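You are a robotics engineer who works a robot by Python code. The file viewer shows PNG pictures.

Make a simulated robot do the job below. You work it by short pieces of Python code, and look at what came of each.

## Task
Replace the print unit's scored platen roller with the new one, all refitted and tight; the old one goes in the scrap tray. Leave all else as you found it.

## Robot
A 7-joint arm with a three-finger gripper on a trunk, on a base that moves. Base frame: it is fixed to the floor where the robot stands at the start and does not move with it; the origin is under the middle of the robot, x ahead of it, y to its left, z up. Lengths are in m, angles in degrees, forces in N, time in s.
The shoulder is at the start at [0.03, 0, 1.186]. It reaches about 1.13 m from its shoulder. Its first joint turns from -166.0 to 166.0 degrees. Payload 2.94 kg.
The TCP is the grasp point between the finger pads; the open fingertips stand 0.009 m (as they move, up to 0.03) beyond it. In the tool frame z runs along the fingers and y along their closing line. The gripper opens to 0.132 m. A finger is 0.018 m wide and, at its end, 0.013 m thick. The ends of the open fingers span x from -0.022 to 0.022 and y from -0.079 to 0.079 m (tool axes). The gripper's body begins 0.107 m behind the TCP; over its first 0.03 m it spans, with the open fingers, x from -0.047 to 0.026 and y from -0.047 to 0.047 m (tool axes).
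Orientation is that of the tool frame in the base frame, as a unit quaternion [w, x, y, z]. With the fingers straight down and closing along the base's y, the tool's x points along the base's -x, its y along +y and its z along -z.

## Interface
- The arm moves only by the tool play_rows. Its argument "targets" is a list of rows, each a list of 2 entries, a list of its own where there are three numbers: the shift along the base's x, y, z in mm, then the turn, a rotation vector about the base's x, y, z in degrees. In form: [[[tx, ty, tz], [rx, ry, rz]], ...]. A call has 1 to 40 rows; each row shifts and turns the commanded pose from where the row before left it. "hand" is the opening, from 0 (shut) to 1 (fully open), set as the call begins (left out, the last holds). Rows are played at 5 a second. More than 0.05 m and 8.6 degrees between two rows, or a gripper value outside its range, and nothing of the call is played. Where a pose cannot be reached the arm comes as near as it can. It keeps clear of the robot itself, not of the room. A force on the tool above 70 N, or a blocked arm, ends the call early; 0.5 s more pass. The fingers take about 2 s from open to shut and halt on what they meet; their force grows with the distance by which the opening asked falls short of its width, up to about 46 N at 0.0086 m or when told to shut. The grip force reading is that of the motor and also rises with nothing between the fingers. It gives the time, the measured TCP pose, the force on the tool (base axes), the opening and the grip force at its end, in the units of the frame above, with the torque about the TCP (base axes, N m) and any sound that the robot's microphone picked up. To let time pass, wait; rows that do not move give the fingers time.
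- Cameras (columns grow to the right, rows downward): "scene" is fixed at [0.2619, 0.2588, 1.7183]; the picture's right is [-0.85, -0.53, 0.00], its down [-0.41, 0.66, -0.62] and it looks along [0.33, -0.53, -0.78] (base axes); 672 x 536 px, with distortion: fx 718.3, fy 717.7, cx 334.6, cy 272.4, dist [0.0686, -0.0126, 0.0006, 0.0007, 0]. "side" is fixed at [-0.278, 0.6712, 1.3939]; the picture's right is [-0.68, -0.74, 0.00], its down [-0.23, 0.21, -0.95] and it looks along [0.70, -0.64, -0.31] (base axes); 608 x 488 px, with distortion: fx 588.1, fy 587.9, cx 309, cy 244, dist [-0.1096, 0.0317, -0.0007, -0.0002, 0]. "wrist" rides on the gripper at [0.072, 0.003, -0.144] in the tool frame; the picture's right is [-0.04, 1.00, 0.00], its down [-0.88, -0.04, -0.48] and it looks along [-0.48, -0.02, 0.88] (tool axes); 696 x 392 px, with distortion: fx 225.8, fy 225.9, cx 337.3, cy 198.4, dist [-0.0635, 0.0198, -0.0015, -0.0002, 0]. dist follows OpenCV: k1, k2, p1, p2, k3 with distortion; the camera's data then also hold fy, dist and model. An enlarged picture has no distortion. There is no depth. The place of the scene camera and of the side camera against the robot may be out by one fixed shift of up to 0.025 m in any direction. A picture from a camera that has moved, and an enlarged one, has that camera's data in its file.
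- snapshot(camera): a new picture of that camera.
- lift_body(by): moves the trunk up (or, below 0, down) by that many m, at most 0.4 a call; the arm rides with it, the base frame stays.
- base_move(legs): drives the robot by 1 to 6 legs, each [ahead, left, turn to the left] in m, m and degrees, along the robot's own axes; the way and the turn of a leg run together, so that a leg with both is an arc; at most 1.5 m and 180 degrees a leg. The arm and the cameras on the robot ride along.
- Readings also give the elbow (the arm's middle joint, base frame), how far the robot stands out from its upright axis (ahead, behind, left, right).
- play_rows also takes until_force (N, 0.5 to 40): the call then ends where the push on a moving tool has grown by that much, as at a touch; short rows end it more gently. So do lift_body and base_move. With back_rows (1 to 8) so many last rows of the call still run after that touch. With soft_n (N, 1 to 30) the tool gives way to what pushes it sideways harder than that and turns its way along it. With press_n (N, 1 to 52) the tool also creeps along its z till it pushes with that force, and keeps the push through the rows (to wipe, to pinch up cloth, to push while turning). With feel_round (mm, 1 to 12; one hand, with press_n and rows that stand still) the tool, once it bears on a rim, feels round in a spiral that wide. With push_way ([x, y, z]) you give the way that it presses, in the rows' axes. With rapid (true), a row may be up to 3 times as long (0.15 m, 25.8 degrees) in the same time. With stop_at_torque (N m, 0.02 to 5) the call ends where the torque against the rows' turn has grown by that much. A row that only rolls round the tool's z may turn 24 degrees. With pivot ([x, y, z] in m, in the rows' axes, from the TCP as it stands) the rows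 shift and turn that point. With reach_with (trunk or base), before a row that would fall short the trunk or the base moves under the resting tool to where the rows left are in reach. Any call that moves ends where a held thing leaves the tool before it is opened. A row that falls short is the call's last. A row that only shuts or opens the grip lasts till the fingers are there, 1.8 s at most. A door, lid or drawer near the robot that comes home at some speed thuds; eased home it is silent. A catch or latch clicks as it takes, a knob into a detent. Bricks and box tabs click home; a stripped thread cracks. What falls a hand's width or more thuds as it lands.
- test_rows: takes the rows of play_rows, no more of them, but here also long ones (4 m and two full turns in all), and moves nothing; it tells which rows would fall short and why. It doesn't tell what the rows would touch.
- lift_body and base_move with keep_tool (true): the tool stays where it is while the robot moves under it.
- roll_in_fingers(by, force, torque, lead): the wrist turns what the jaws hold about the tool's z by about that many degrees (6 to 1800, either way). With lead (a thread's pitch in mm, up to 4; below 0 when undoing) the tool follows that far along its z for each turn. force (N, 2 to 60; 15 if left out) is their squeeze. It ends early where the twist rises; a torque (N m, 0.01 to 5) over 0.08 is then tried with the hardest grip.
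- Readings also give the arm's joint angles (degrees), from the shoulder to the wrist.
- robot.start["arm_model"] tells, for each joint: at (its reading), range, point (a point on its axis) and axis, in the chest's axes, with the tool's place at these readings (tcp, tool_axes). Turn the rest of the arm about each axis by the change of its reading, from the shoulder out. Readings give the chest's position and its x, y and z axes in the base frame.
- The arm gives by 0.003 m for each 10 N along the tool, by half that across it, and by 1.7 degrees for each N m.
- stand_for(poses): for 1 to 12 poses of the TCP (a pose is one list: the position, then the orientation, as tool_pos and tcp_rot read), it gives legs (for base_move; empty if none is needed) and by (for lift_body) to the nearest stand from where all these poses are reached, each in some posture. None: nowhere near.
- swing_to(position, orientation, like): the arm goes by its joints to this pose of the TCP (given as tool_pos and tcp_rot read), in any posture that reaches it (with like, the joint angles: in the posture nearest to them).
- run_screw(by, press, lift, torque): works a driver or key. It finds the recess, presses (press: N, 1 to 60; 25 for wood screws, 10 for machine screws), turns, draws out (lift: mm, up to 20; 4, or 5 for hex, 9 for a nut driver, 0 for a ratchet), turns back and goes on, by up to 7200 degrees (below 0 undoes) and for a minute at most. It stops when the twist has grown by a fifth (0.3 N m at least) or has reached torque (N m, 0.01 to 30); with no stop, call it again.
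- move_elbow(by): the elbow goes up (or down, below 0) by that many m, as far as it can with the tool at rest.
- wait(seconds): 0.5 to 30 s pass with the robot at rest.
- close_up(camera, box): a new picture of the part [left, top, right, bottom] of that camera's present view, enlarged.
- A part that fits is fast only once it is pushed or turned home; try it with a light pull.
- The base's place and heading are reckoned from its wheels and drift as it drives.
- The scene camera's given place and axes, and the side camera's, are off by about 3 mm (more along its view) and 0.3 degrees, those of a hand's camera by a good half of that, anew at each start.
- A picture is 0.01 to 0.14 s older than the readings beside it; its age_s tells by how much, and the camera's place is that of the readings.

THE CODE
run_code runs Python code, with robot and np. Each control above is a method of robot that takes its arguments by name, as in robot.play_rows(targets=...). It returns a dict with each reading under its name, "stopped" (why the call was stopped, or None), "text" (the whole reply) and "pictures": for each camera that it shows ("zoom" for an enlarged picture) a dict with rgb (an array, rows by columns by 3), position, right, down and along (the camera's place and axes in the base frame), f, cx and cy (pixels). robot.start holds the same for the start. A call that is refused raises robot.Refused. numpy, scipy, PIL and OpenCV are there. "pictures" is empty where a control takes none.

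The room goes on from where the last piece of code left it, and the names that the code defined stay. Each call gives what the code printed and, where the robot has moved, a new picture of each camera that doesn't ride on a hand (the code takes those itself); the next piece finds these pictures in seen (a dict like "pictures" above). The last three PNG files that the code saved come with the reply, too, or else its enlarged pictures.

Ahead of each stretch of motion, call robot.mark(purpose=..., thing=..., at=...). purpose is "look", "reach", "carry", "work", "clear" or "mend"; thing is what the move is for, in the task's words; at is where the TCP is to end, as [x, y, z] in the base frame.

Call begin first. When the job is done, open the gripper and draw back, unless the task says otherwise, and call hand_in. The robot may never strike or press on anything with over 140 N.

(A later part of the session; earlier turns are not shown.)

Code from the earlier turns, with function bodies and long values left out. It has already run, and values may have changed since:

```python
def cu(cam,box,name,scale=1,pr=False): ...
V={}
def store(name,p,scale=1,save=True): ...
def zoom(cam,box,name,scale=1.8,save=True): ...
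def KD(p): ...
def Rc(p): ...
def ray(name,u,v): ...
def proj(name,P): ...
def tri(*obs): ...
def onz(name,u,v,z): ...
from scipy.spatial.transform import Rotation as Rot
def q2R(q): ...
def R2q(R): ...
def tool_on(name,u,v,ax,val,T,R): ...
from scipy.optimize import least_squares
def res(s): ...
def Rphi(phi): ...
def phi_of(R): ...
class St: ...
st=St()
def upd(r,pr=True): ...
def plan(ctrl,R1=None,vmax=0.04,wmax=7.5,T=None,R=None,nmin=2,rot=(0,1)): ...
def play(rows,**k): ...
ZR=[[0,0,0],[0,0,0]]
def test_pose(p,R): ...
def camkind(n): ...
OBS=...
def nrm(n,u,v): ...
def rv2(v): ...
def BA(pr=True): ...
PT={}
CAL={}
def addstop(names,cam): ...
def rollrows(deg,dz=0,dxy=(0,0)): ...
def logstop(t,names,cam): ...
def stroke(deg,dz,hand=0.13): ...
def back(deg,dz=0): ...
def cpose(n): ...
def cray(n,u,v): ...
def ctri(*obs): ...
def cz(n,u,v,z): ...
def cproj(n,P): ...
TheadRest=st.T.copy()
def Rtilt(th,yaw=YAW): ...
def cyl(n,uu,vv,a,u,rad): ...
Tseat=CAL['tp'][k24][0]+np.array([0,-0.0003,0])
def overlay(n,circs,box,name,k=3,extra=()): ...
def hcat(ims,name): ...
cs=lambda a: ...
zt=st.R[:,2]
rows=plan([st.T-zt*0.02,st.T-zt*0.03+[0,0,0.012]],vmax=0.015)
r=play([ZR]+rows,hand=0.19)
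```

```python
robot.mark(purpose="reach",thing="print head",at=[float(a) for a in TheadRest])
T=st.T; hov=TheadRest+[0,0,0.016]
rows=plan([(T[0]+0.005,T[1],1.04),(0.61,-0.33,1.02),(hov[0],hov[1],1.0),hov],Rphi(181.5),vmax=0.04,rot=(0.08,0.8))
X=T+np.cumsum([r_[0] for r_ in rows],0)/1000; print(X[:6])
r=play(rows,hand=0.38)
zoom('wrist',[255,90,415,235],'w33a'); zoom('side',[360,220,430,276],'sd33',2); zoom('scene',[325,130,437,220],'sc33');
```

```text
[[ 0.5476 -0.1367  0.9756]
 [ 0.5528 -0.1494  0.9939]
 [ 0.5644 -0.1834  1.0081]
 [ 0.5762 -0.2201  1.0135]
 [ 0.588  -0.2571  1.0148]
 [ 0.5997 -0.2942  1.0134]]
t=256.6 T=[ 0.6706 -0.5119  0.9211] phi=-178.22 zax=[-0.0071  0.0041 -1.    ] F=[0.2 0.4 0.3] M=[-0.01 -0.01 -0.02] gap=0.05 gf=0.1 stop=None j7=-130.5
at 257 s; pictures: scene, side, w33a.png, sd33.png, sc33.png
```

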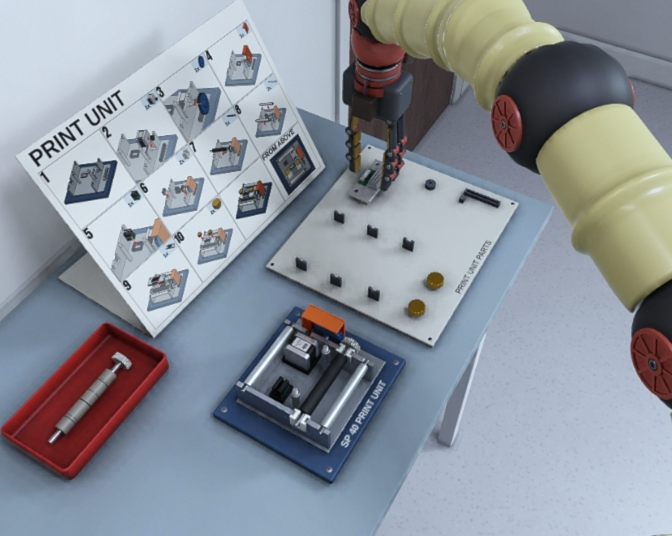

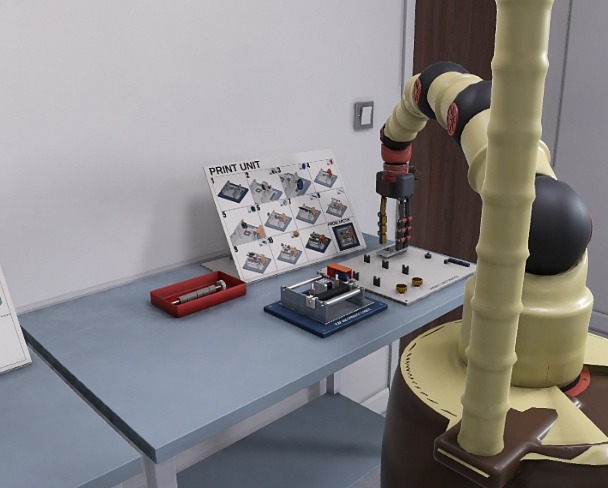

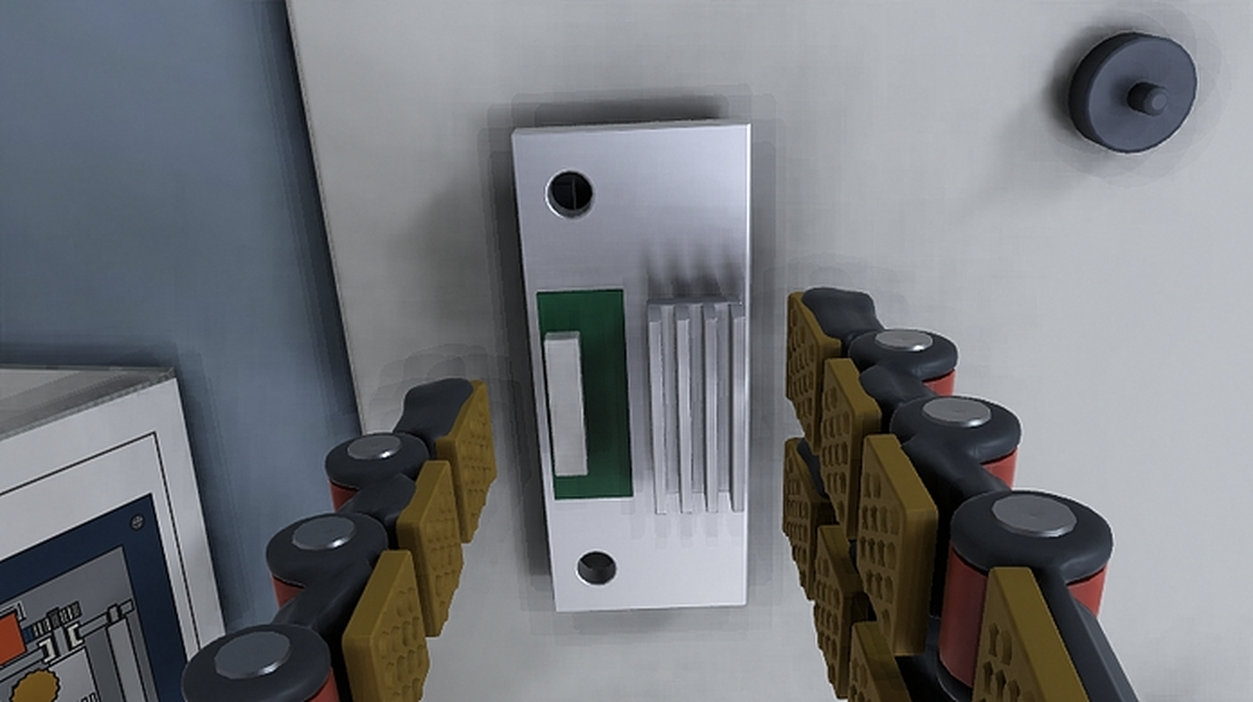

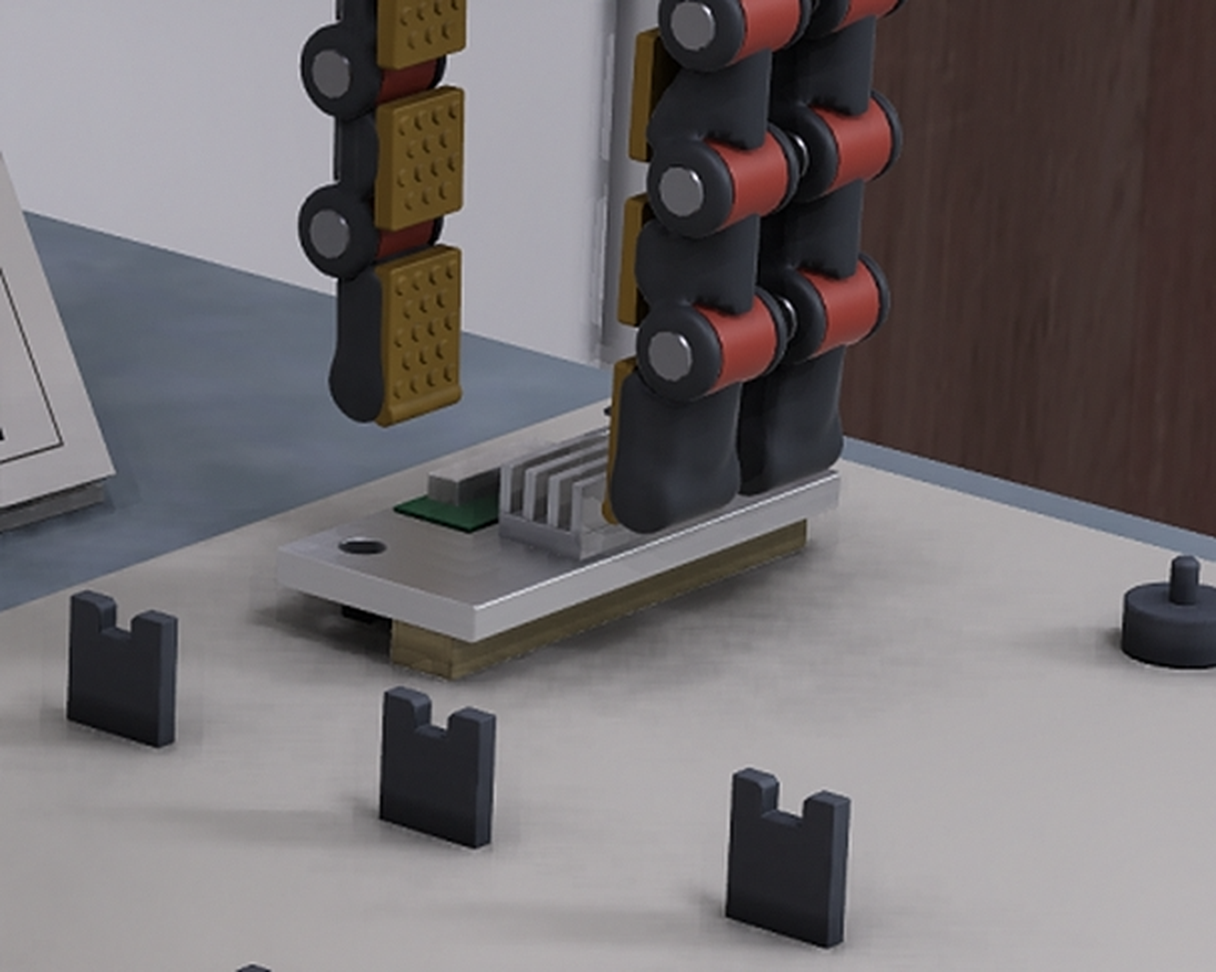

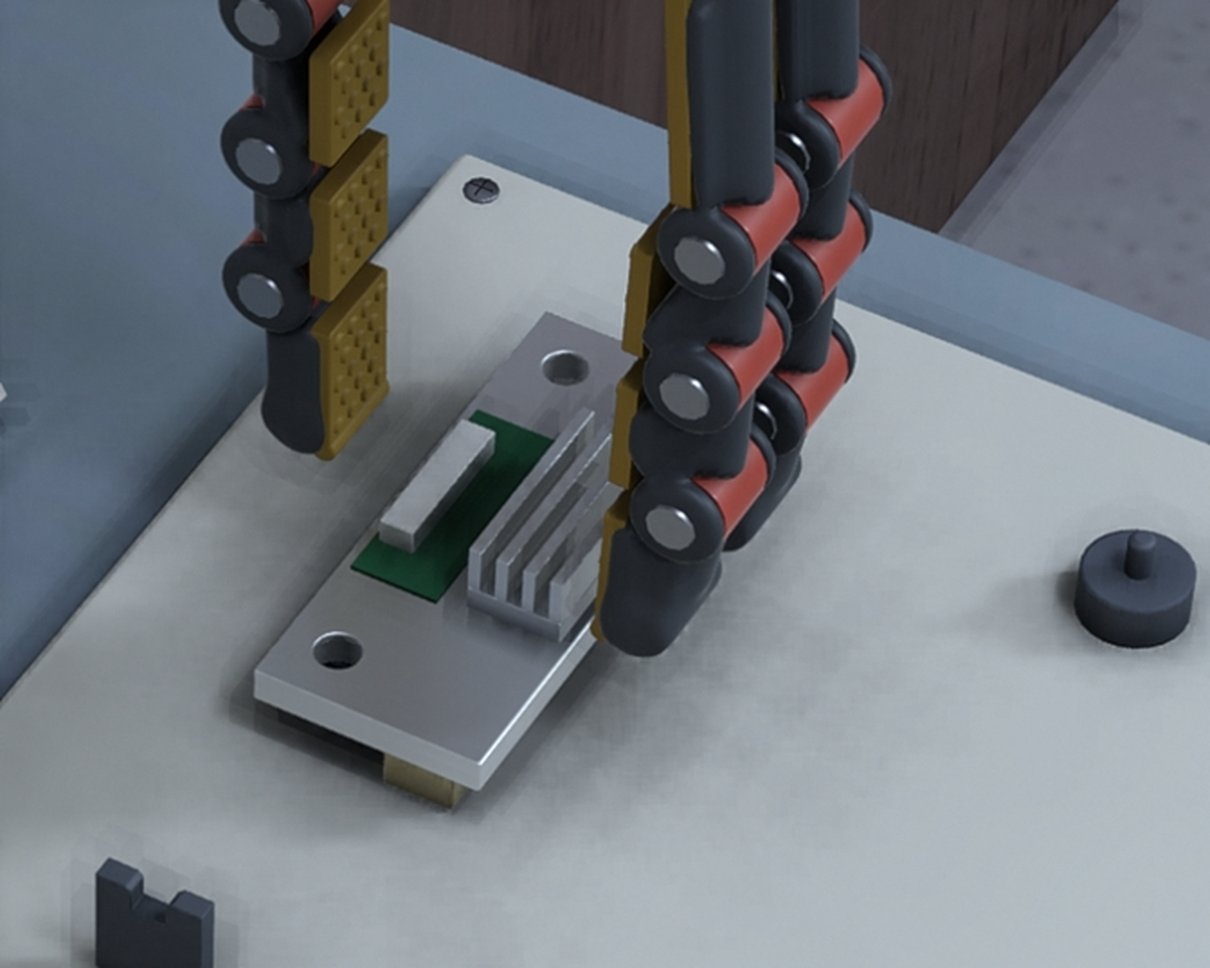

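```python
HM={'FL':[-.046,.0193,0],'FR':[.046,.0193,0],'BR':[.046,-.0193,0],'BL':[-.046,-.0193,0],'hL':[-.036,-.0107,0],'hR':[.036,-.0107,0]}
def head_in_tool(n,pts):
    def res(x):
        r=[]
        for k,(a,b) in pts.items():
            q=CAL['cr'].T@(x[:3]+rv2(x[3:])@np.array(HM[k])-CAL['ct']); r+=list((q[:2]/q[2]-nrm(n,a,b))*V[n]['f']*V[n]['sx'])
        return r+list(x[3:5]/np.radians(1.5))
    f=least_squares(res,[0,0,.03,0,0,0],x_scale=1e-3); print('head in tool',f.x[:3]*1000,np.degrees(f.x[3:]),np.round(f.fun,1)); return f.x
head_in_tool('w18a',{'BR':(506,146),'FR':(742,136),'FL':(738,612),'BL':(550,619)})
h0=head_in_tool('w20a',{'BR':(493,124),'FR':(753,110),'FL':(750,617),'BL':(547,629),'hR':(557,187),'hL':(591,582)})
h=head_in_tool('w33a',{'BR':(512,135),'FR':(750,125),'FL':(746,605),'BL':(555,611),'hR':(569,194),'hL':(596,568)})
d=st.R@(h[:3]-h0[:3]*[0,0,1]); print(d)
```

```text
head in tool [-0.911  -0.5712 40.9313] [ 0.5946 -0.4576  0.3352] [ 0.  -0.  -0.1  0.2  0.7 -0.  -0.7 -0.2  0.4 -0.3]
head in tool [-1.5647 -0.0096 22.8002] [ 1.8573 -0.47   -0.1658] [ 0.5 -0.4 -0.2 -0.5  1.4  0.2  0.2 -0.4 -0.1  1.3 -1.9 -0.3  1.2 -0.3]
head in tool [ 0.9332  0.7588 40.502 ] [-0.0624 -0.2513  0.1986] [ 0.1 -0.5 -0.1 -0.6  0.1  0.2  0.6  0.2  0.2  1.4 -1.  -0.6 -0.  -0.2]
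[-0.0009 -0.0009 -0.0177]
at 257 s; pictures: none, as the robot has not moved
```

```python
r=play(plan([st.T+[d[0],d[1],-0.008],st.T+d],vmax=0.007),until_force=5)
assert r['stopped'] is None
r=play([ZR],hand=0.22)
assert 0.037<r['finger_gap']<0.041
sc=(PT['studL']+PT['studR'])/2; Rh=Rphi(181.55)
Thome=sc+Rh@np.array([0,0.0107,0]); Thome[2]=0.9303+0.0228; print(Thome)
robot.mark(purpose="carry",thing="print head",at=[float(a) for a in Thome])
T=st.T; hov=Thome+[0,-0.0005,0.0145]
rows=plan([(T[0],T[1],1.0),(0.60,-0.33,1.03),(hov[0],hov[1]-0.01,1.05),(hov[0],hov[1],1.03),hov],Rh,vmax=0.035)
X=T+np.cumsum([r_[0] for r_ in rows],0)/1000; print(X)
assert all(x[2]>0.99 for x in X if -0.29<x[1]<-0.14)
r=play(rows)
zoom('wrist',[255,100,415,245],'w34a'); zoom('side',[295,250,365,306],'sd34',2); zoom('scene',[262,335,374,425],'sc34');
```

```text
t=258.1 T=[ 0.668  -0.5137  0.9013] phi=-178.22 zax=[-0.0071  0.0041 -1.    ] F=[-0.3  0.5  0.4] M=[-0.03  0.    0.04] gap=0.05 gf=0.1 stop=None j7=-130.7
t=259.2 T=[ 0.6679 -0.5135  0.9037] phi=-178.22 zax=[-0.0057  0.0056 -1.    ] F=[-0.2 -0.3  0. ] M=[ 0.01  0.02 -0.01] gap=0.0389 gf=38.0 stop=None j7=-130.7
[ 0.5287 -0.1341  0.9531]
[[ 0.6678 -0.5131  0.9104]
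 [ 0.6658 -0.5077  0.9294]
 [ 0.6584 -0.4879  0.955 ]
 [ 0.6487 -0.4618  0.9733]
 [ 0.638  -0.4334  0.9872]
 [ 0.627  -0.4038  0.9981]
 [ 0.6157 -0.3736  1.0069]
 [ 0.6043 -0.3431  1.0141]
 [ 0.5929 -0.3123  1.0199]
 [ 0.5813 -0.2813  1.0244]
 [ 0.5698 -0.2501  1.0274]
 [ 0.5582 -0.2188  1.0285]
 [ 0.5468 -0.1875  1.0266]
 [ 0.536  -0.1571  1.0184]
 [ 0.5293 -0.137   0.9941]
 [ 0.5287 -0.1347  0.9743]
 [ 0.5287 -0.1346  0.9676]]
t=263.6 T=[ 0.5295 -0.1359  0.9669] phi=-178.79 zax=[ 0.0043 -0.0014 -1.    ] F=[ 0.8  0.4 -1.5] M=[-0.02  0.02  0.  ] gap=0.0389 gf=43.0 stop=None j7=-106.4
at 264 s; pictures: scene, side, w34a.png, sd34.png, sc34.png
```

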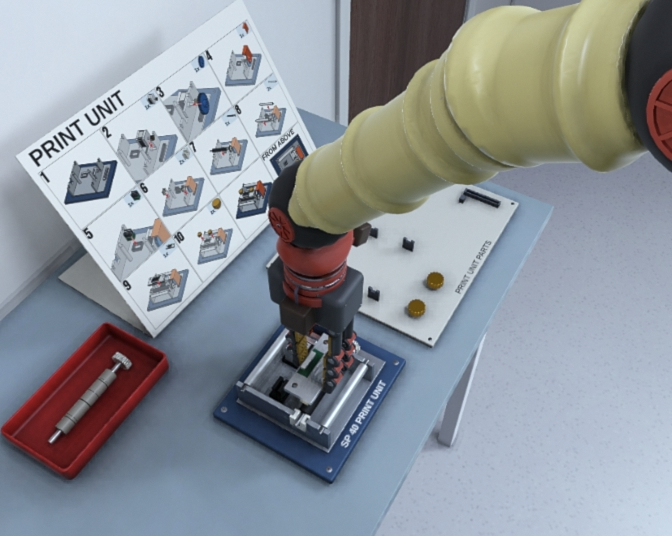

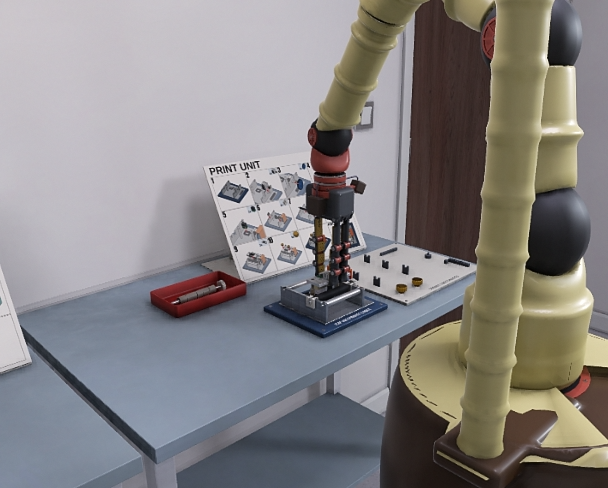

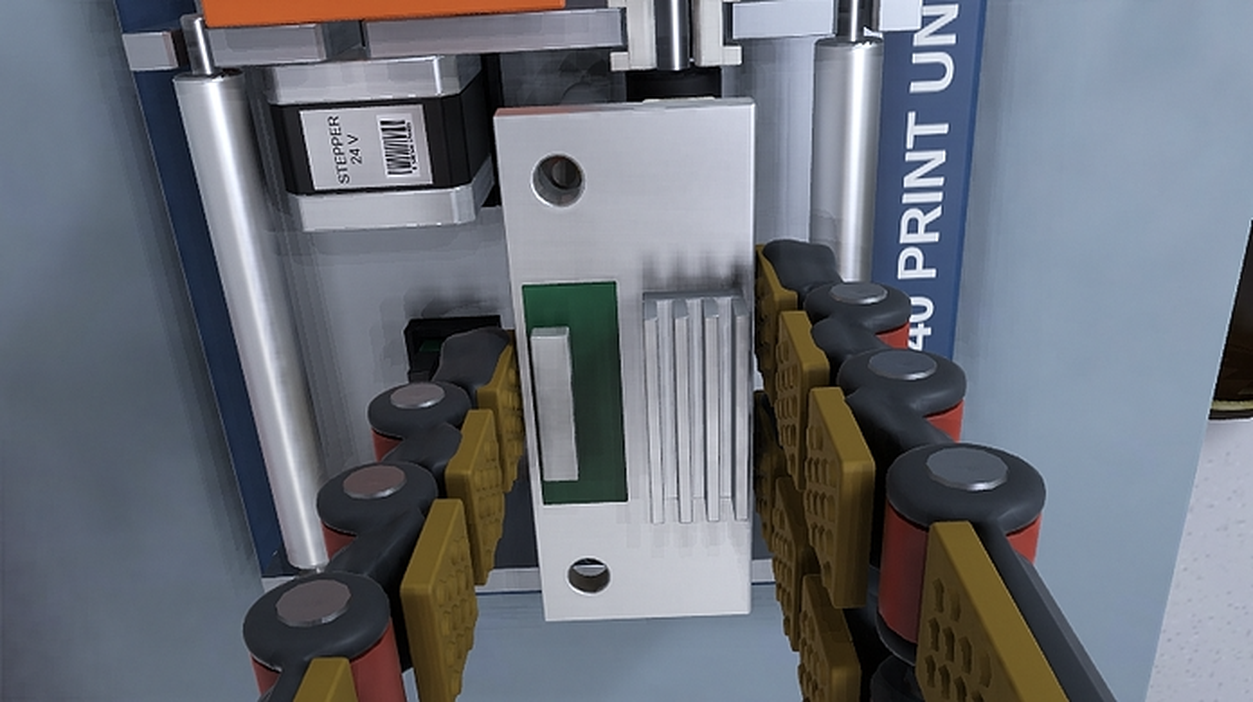

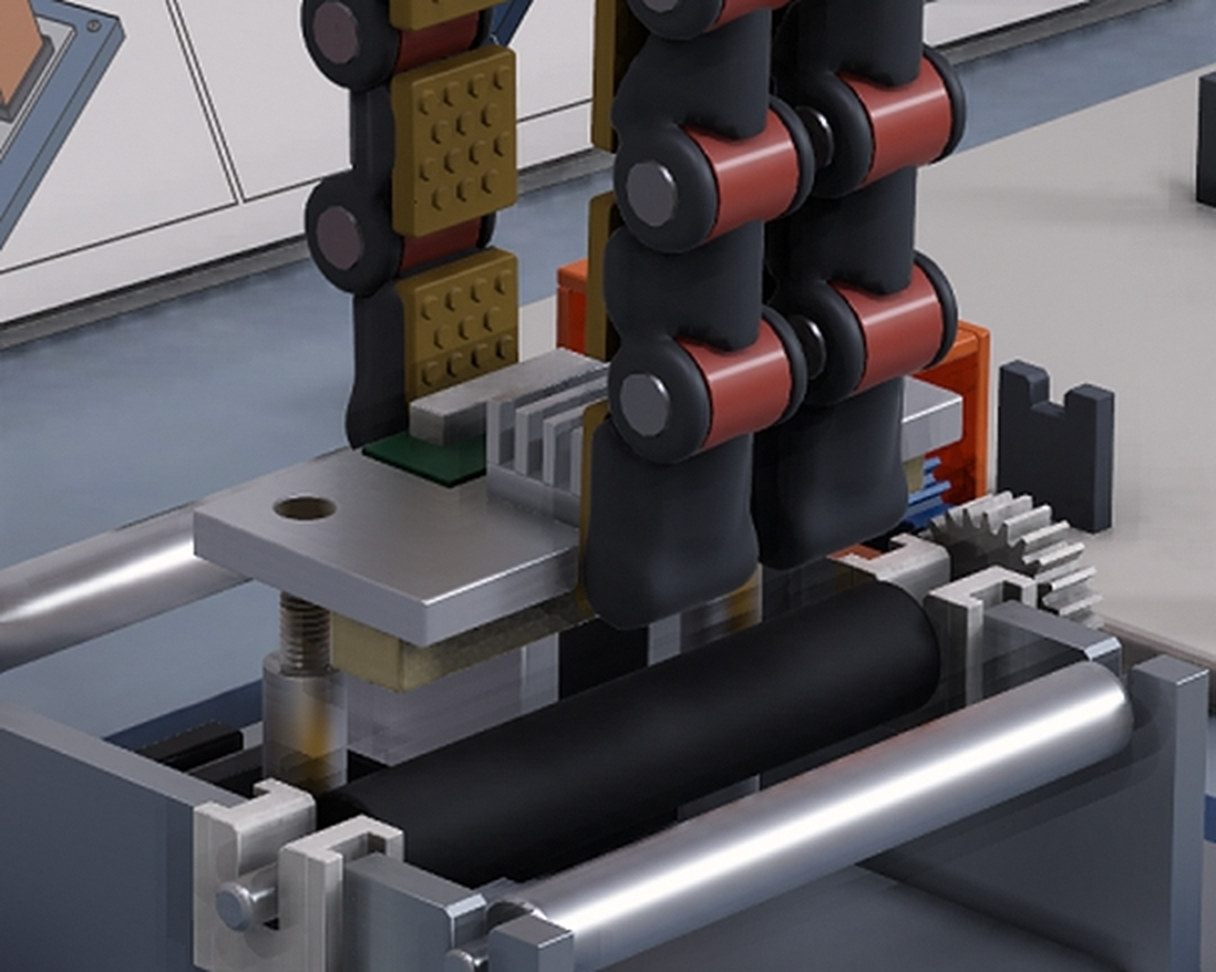

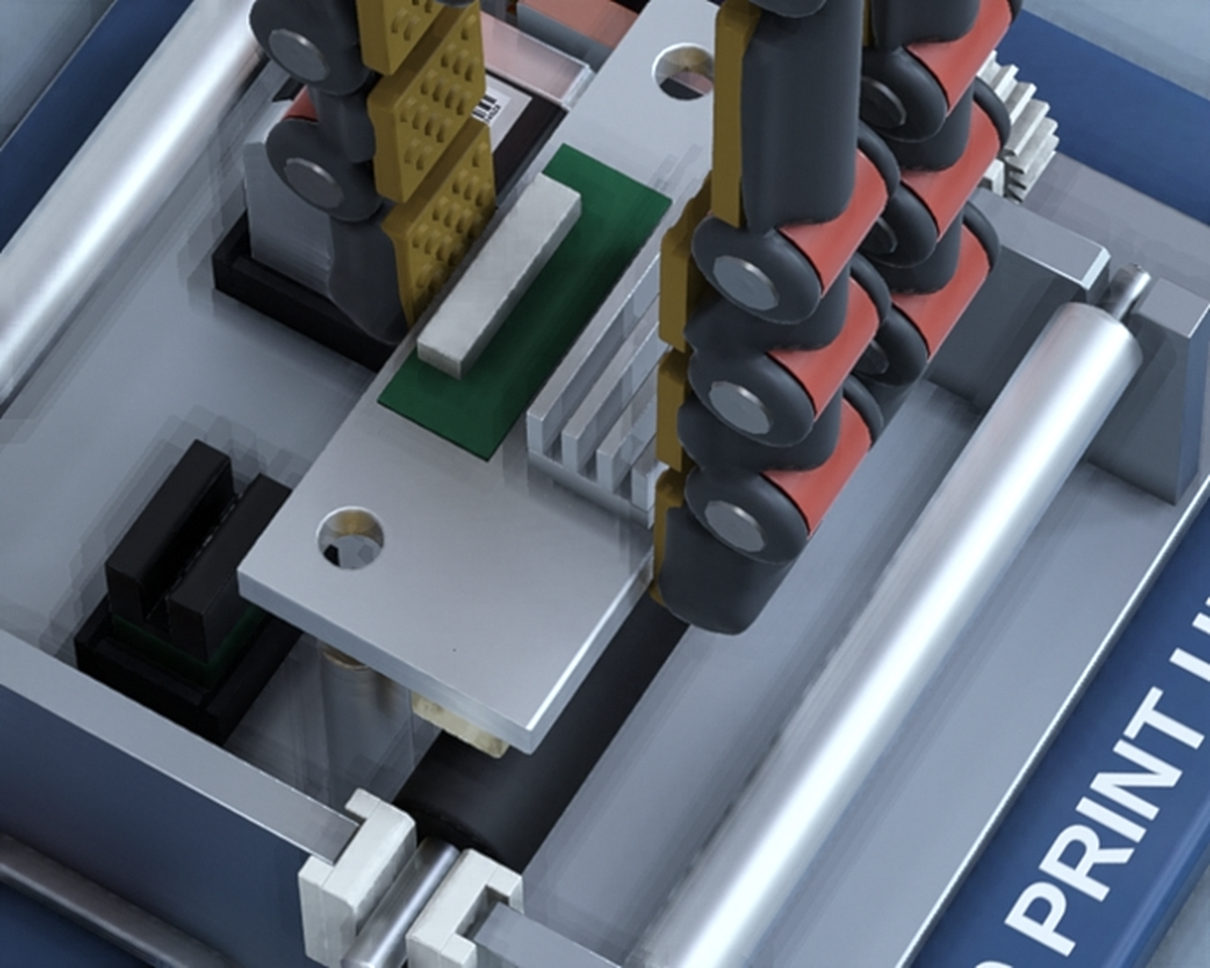

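```python
k34=addstop(['w34a','sd34','sc34'],'w34a')
OBS['mot1']+=[('w34a',418,104)]; OBS['mot2']+=[('w34a',299,109)]; OBS['mot3']+=[('w34a',430,184)]; OBS['cover']+=[('w34a',566,9)]
OBS['h3hL']=[('sc34',350,539),('sd34',304,508),('w34a',589,575)]
OBS['h3hR']=[('sc34',684,72),('w34a',559,180)]
OBS['h3FL']=[('sc34',528,732),('sd34',424,604),('w34a',749,613)]
OBS['h3BL']=[('sc34',238,568),('sd34',194,513),('w34a',545,621)]
OBS['h3FR']=[('sd34',962,398),('w34a',755,104)]
BA(False)
for k,s in [('h3hL','studL'),('h3hR','studR'),('h3FL','headFL'),('h3BL','headBL'),('h3FR','headFR')]: print(k,PT[k],(PT[k]-PT[s])*1000)
print('fixed only',(ctri(('sc34',350,539),('sd34',304,508))[0]-ctri(('sc22',355,583),('sd17b',304,495))[0])*1000)
print(CAL['tp'][k34][0])
```

```text
h3hL [ 0.5393 -0.0986  0.9445] [ 0.8593 -0.8074  8.3556]
h3hR [ 0.5409 -0.1708  0.945 ] [ 0.6029 -0.7332  8.8708]
h3FL [ 0.5093 -0.0893  0.9439] [ 0.8325 -0.487  12.9735]
h3BL [ 0.5479 -0.0888  0.9443] [ 0.7703 -0.8656 13.6236]
h3FR [ 0.5112 -0.1813  0.9447] [-0.0986 -0.6865 13.9626]
fixed only [ 0.4374 -0.2995  9.0668]
[ 0.5295 -0.1353  0.9671]
at 264 s; pictures: none, as the robot has not moved
```

```python
r=play([[[-0.3,0.25,-1.0],[0,0.1,0]],[[-0.25,0.25,-1.5],[0,0.1,0]]]+[[[0,0,-2.5],[0,0,0]]]*3+[[[0,0,-1.5],[0,0,0]]]*6,until_force=5); print(r['text'].split('\n')[-1])
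zoom('wrist',[255,100,415,245],'w35a'); zoom('side',[295,255,365,311],'sd35',2); zoom('scene',[262,335,374,425],'sc35');
```

```text
t=266.1 T=[ 0.5294 -0.1351  0.9546] phi=-178.78 zax=[ 0.0071 -0.0013 -1.    ] F=[-0.5  1.2 -0.6] M=[ 0.01 -0.04 -0.01] gap=0.0389 gf=42.8 stop=stopped in row 10: the force on the tool changed by as much as was asked; the commanded pose now lies on the row's line, as far along as the tool got j7=-106.2
stopped in row 10: the force on the tool changed by as much as was asked; the commanded pose now lies on the row's line, as far along as the tool got
at 266 s; pictures: scene, side, w35a.png, sd35.png, sc35.png
```

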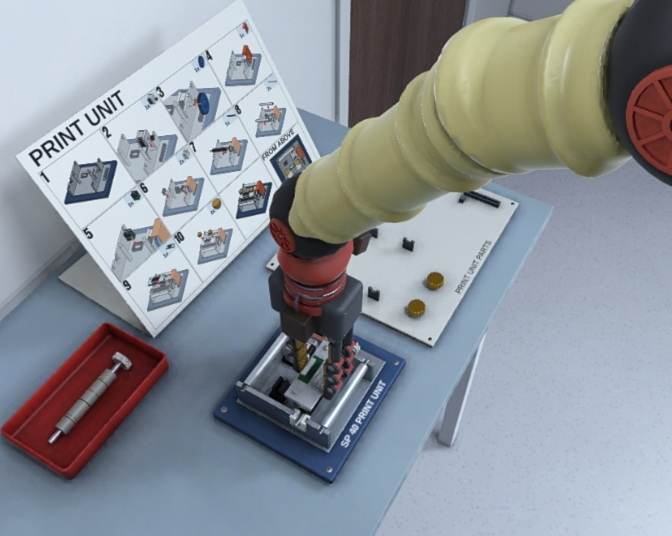

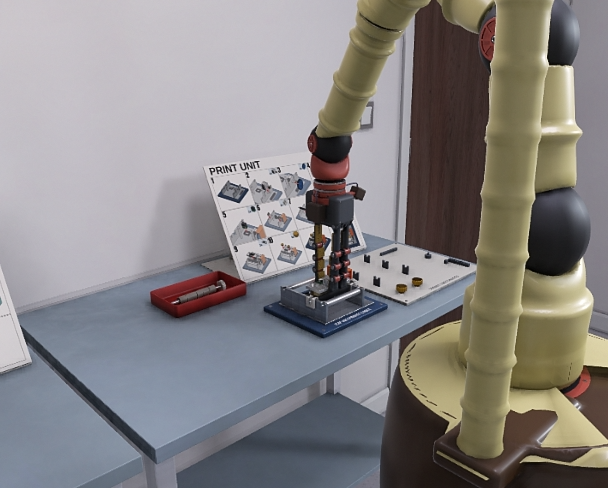

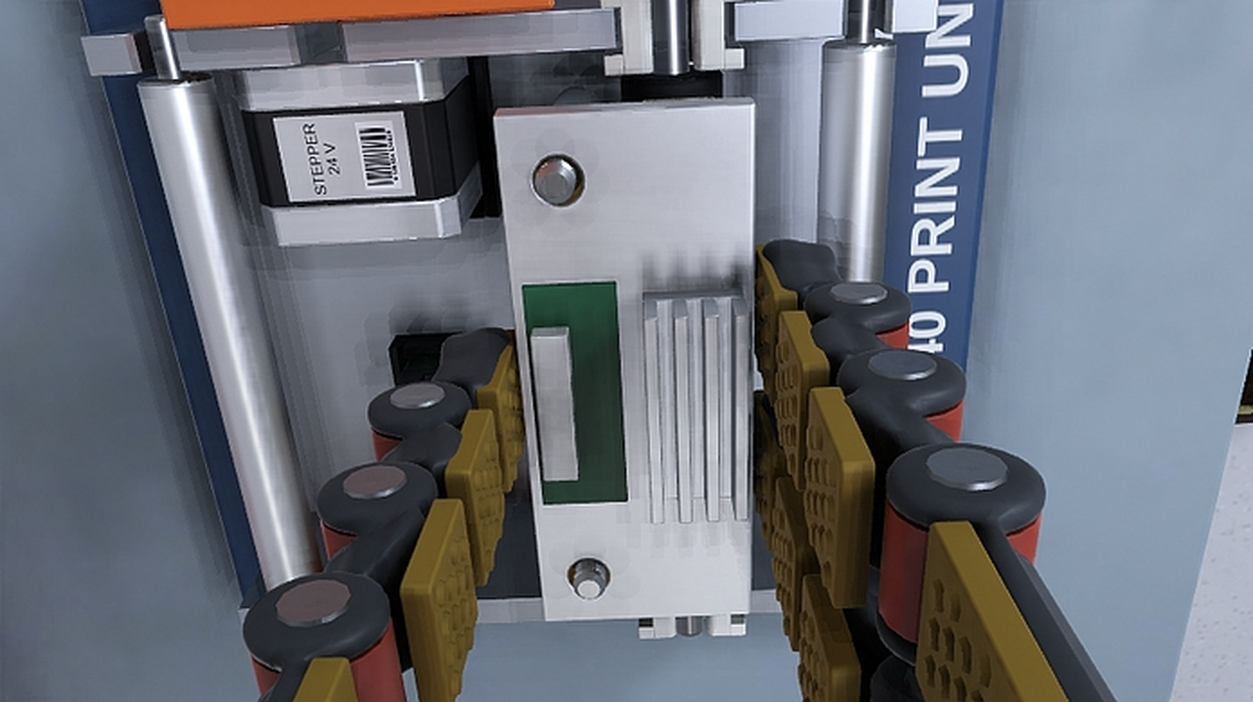

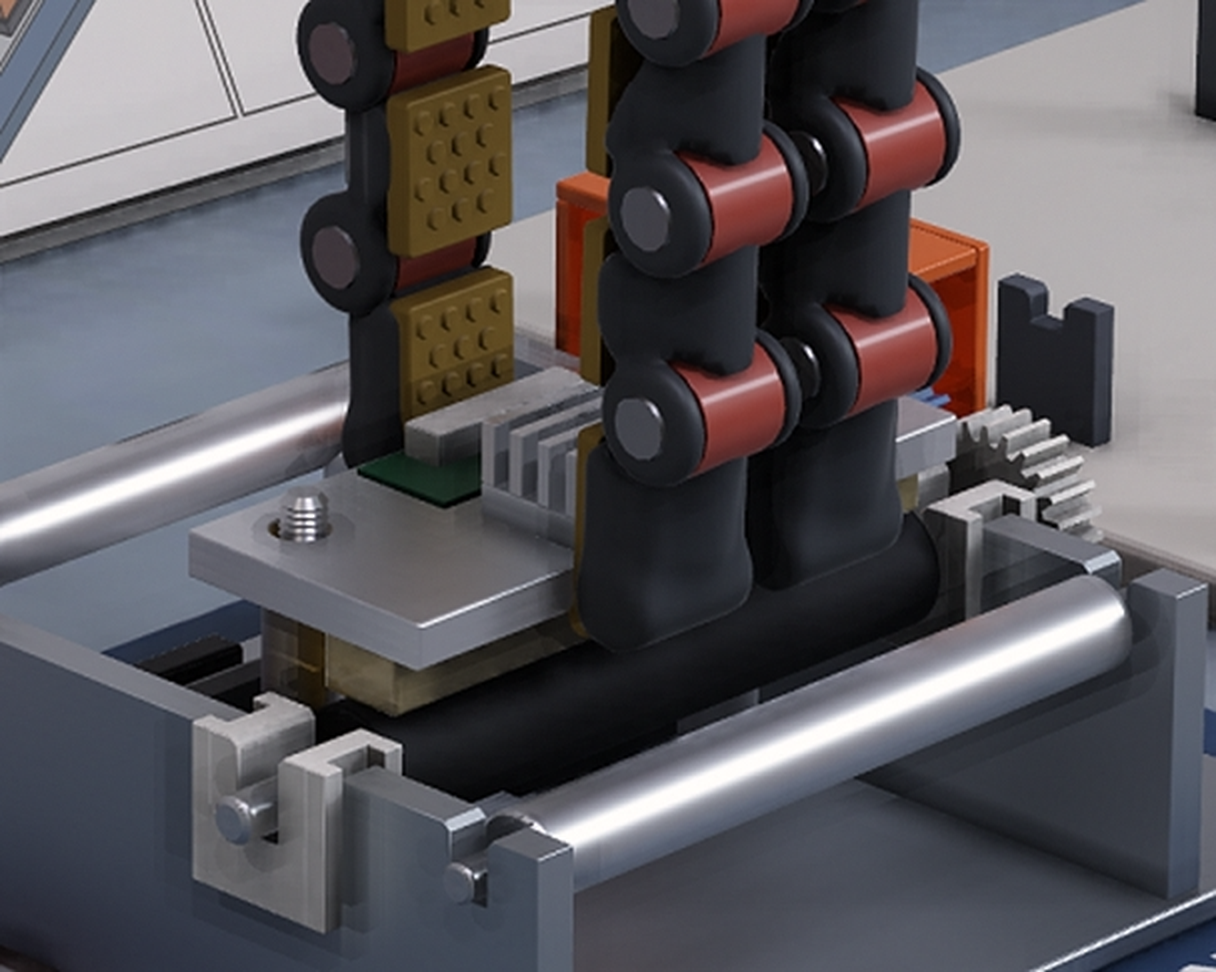

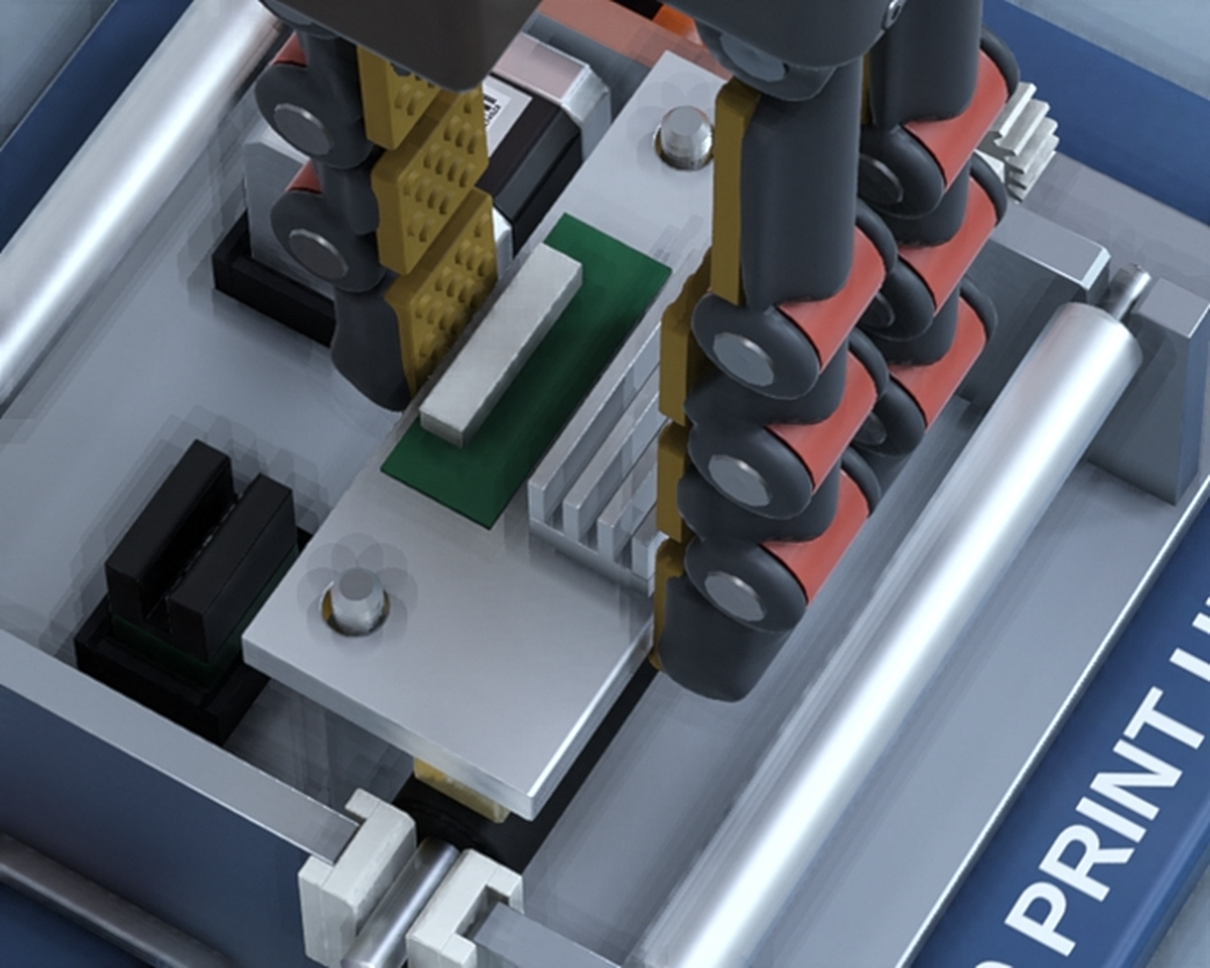

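```python
robot.mark(purpose="clear",thing="print head",at=[0.529,-0.135,0.985])
r=play([ZR,[[0,0,5],[0,0,0]],[[0,0,12],[0,0,0]],[[0,0,14],[0,0,0]]],hand=0.38)
zoom('side',[295,255,365,311],'sd36',2)
zoom('scene',[390,280,450,330],'sc36',save=False); zoom('side',[380,265,440,313],'sd36b',2,save=False)
TpL=np.array([0.4864,-0.3243,0.9072])
robot.mark(purpose="reach",thing="left thumb nut of the print head",at=[float(a) for a in TpL])
T=st.T; hov=TpL+[0,0,0.014]
rows=plan([(T[0]-0.005,T[1]-0.02,1.01),(0.495,-0.30,1.01),(hov[0],hov[1],0.98),hov],Rphi(181.5),vmax=0.035)
X=T+np.cumsum([r_[0] for r_ in rows],0)/1000; print(X)
r=play(rows,hand=0.27)
zoom('wrist',[280,140,396,206],'w37a'); zoom('side',[375,250,445,306],'sd37',2);
```

```text
t=268.1 T=[ 0.5285 -0.1355  0.9832] phi=-178.78 zax=[ 0.0071 -0.0013 -1.    ] F=[-0.2 -0.1 -0.2] M=[-0.01 -0.02  0.03] gap=0.0501 gf=0.1 stop=None j7=-106.3
[[ 0.5274 -0.1401  0.9874]
 [ 0.5237 -0.1573  0.9946]
 [ 0.5172 -0.188   0.9997]
 [ 0.5107 -0.219   1.0005]
 [ 0.504  -0.25    0.9975]
 [ 0.4973 -0.28    0.9896]
 [ 0.4911 -0.3065  0.9735]
 [ 0.4872 -0.3217  0.9464]
 [ 0.4864 -0.3242  0.9276]
 [ 0.4864 -0.3243  0.9212]]
t=270.9 T=[ 0.4861 -0.3236  0.92  ] phi=-178.22 zax=[-0.0098 -0.0044 -0.9999] F=[0.1 0.1 0.6] M=[-0.03 -0.02  0.03] gap=0.0358 gf=0.0 stop=None j7=-126.5
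at 271 s; pictures: scene, side, sd36.png, w37a.png, sd37.png
```

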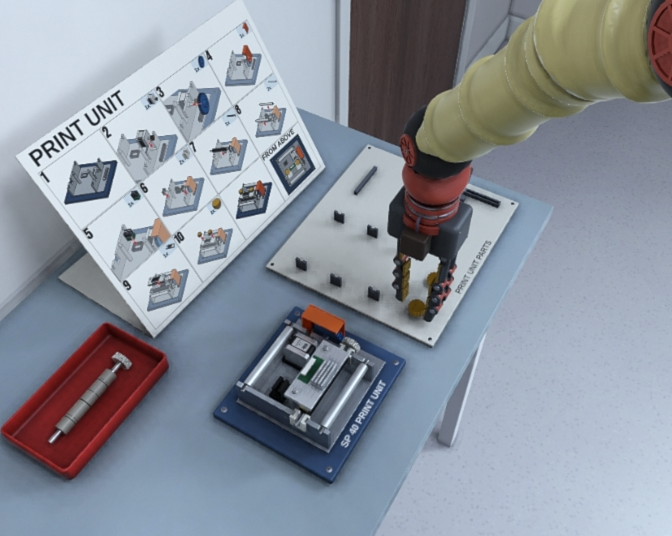

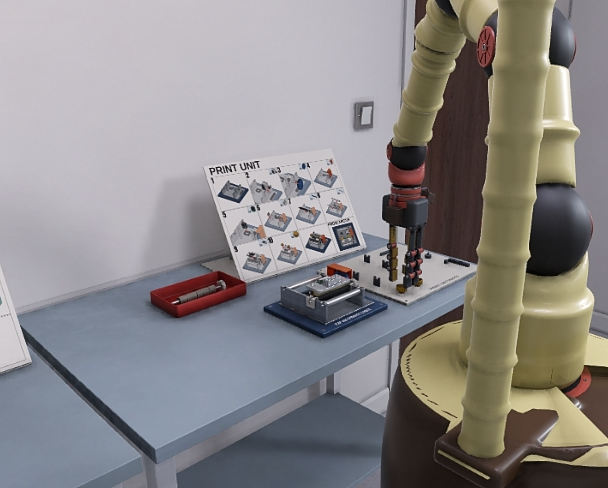

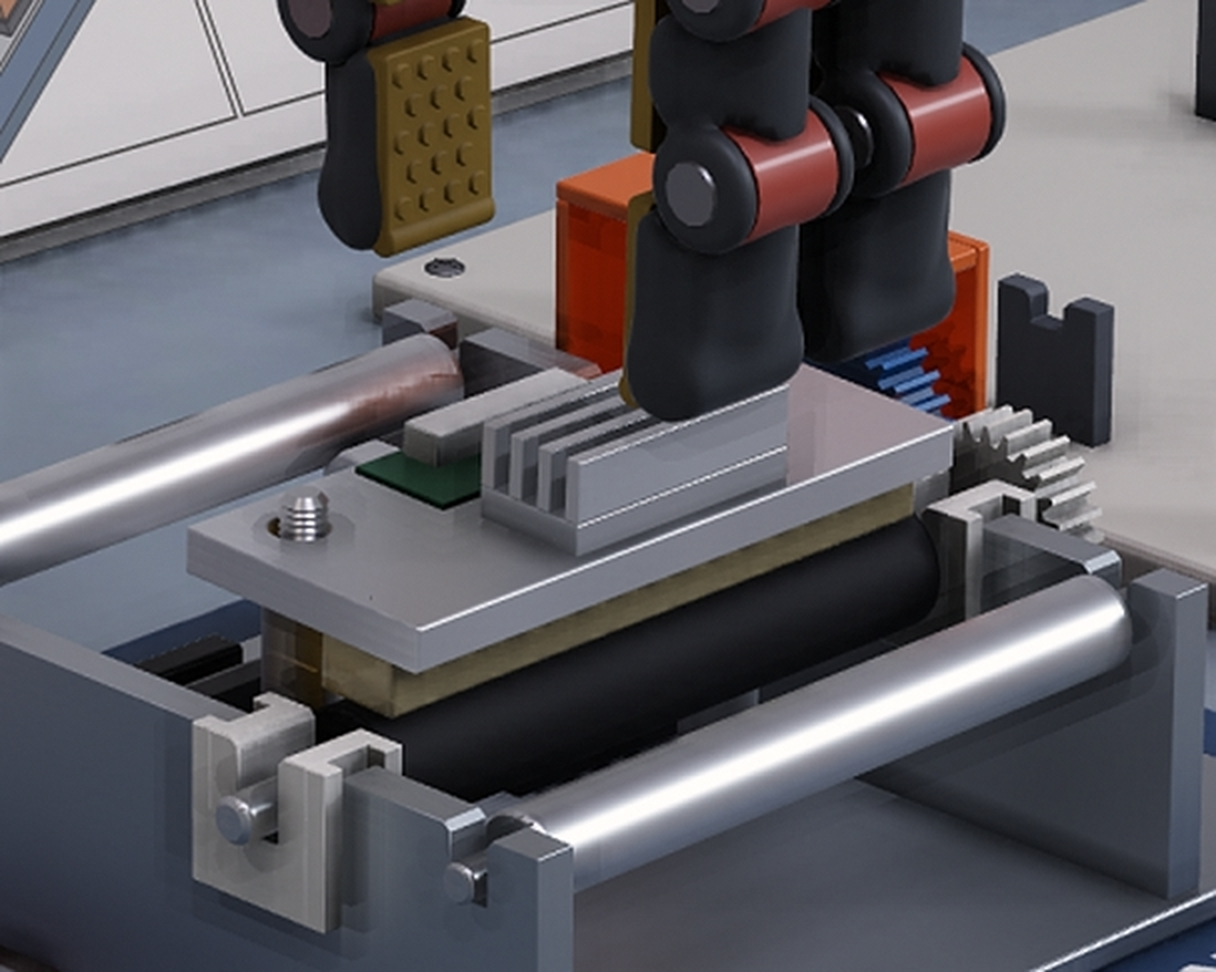

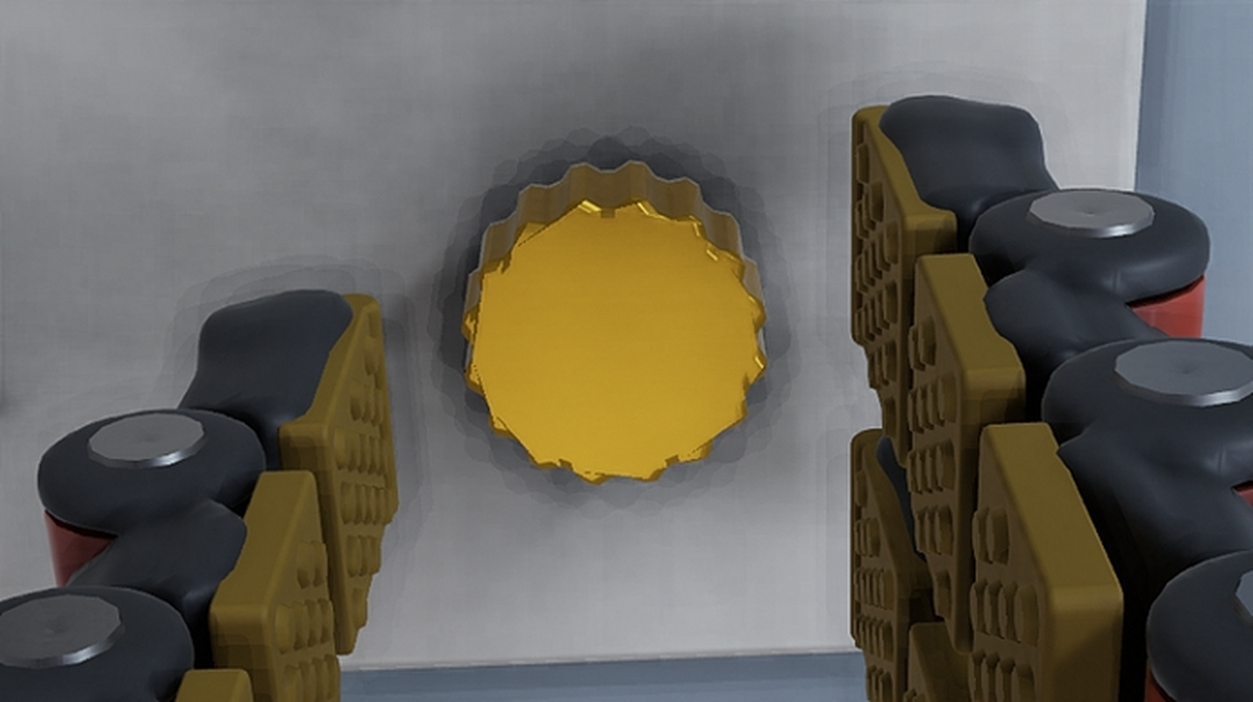

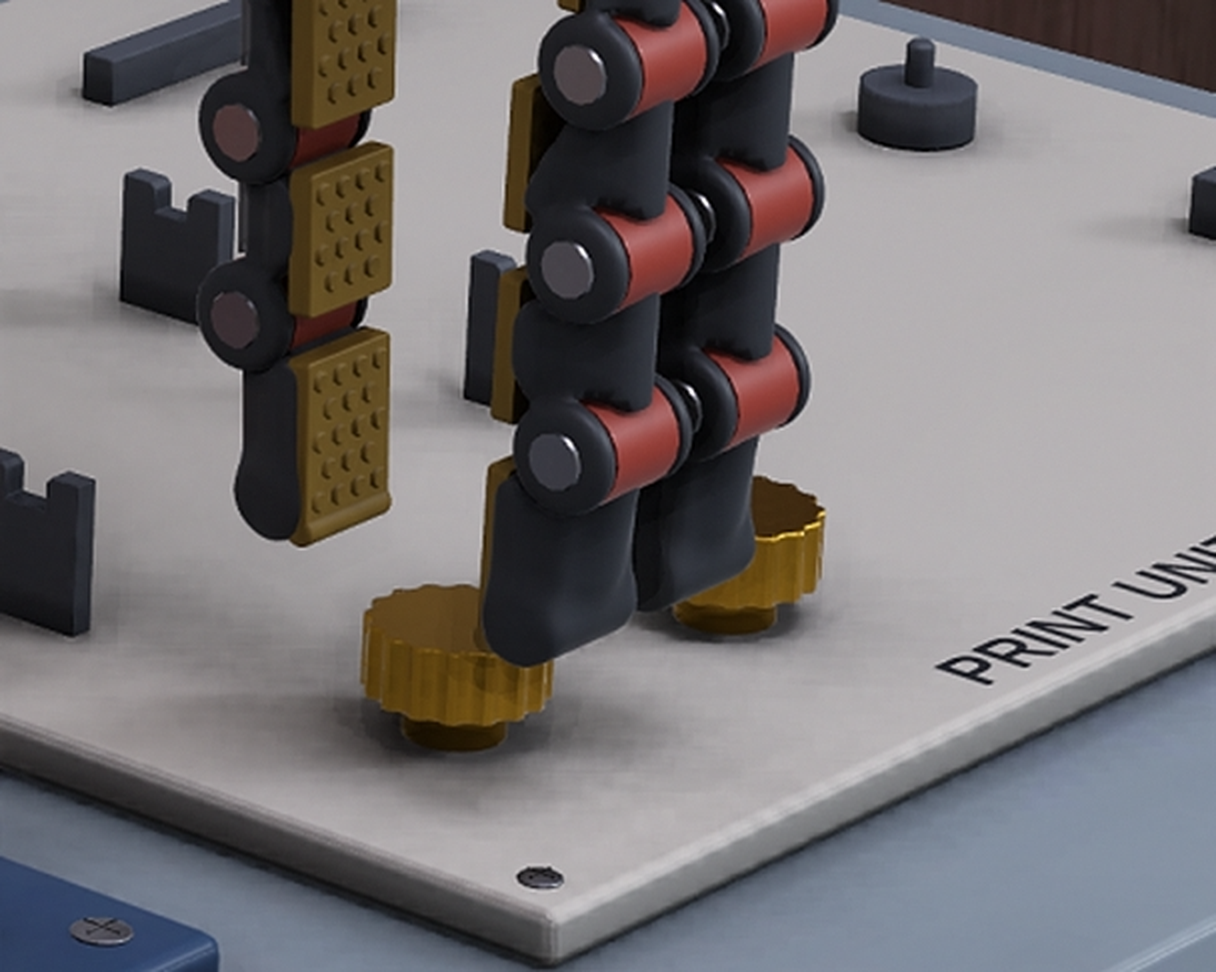

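```python
def in_tool(n,a,b,z):
    m=nrm(n,a,b); d=CAL['cr']@np.array([m[0],m[1],1]); return CAL['ct']+d*(z-CAL['ct'][2])/d[2]
q=in_tool('w37a',615,342,0.0382); print(q, 'held ref',in_tool('w15a',627,429,0.0252),in_tool('w3a',625,411,0.0272))
Rv=Rot.from_rotvec([0.15,-0.4,0],degrees=True).as_matrix()@st.R
goal=st.T+st.R@q-Rv@np.array([0,0.0003,0.0252])
r=play(plan([[goal[0],goal[1],st.T[2]-0.005],goal],Rv,vmax=0.006),until_force=5)
assert r['stopped'] is None
r=play([ZR],hand=0.12)
assert 0.021<r['finger_gap']<0.026
zoom('wrist',[280,140,396,206],'w38a')
sL=PT['studL']; hov=np.array([sL[0],sL[1]-0.0005,0.9355+0.0412+0.004])
robot.mark(purpose="carry",thing="left thumb nut of the print head",at=[float(sL[0]),float(sL[1]),0.976])
T=st.T
rows=plan([(T[0],T[1],1.0),(0.495,-0.29,1.03),(hov[0]-0.005,hov[1]-0.01,1.04),(hov[0],hov[1],1.025),hov],Rphi(225),vmax=0.03,rot=(0.15,0.9))
X=T+np.cumsum([r_[0] for r_ in rows],0)/1000; print(X)
assert all(x[2]>0.992 for x in X if -0.235<x[1]<-0.103)
r=play(rows)
zoom('wrist',[280,140,396,206],'w39a'); zoom('side',[285,255,335,295],'sd39',2); zoom('scene',[270,360,320,400],'sc39');
```

```text
[ 0.0011 -0.0003  0.0382] held ref [-0.0009  0.0006  0.0252] [-0.0003  0.0005  0.0272]
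t=272.0 T=[ 0.4872 -0.3236  0.9093] phi=-178.22 zax=[-0.0043  0.0042 -1.    ] F=[ 0.5 -0.1  0.2] M=[-0.02  0.01 -0.04] gap=0.0358 gf=0.1 stop=None j7=-127.5
t=274.0 T=[ 0.4871 -0.3258  0.9082] phi=-178.22 zax=[-0.0042 -0.0015 -1.    ] F=[-0.5  0.6  0. ] M=[-0.01  0.01 -0.01] gap=0.0233 gf=27.0 stop=None j7=-127.2
[[ 0.4871 -0.3257  0.9138]
 [ 0.4873 -0.3247  0.9305]
 [ 0.4888 -0.3182  0.9576]
 [ 0.492  -0.3034  0.981 ]
 [ 0.4966 -0.2819  0.9981]
 [ 0.502  -0.2571  1.0097]
 [ 0.5078 -0.2309  1.0175]
 [ 0.5137 -0.204   1.0223]
 [ 0.5198 -0.1768  1.0246]
 [ 0.5259 -0.1496  1.0241]
 [ 0.5322 -0.1228  1.019 ]
 [ 0.5374 -0.1017  1.0026]
 [ 0.5384 -0.0984  0.9863]
 [ 0.5385 -0.0983  0.9807]]
t=277.9 T=[ 0.5369 -0.0973  0.982 ] phi=-135.28 zax=[-0.0011  0.0026 -1.    ] F=[ 0.7 -0.2 -0.2] M=[-0.03  0.01 -0.03] gap=0.0233 gf=27.7 stop=None j7=-146.3
at 278 s; pictures: scene, side, w39a.png, sd39.png, sc39.png
```

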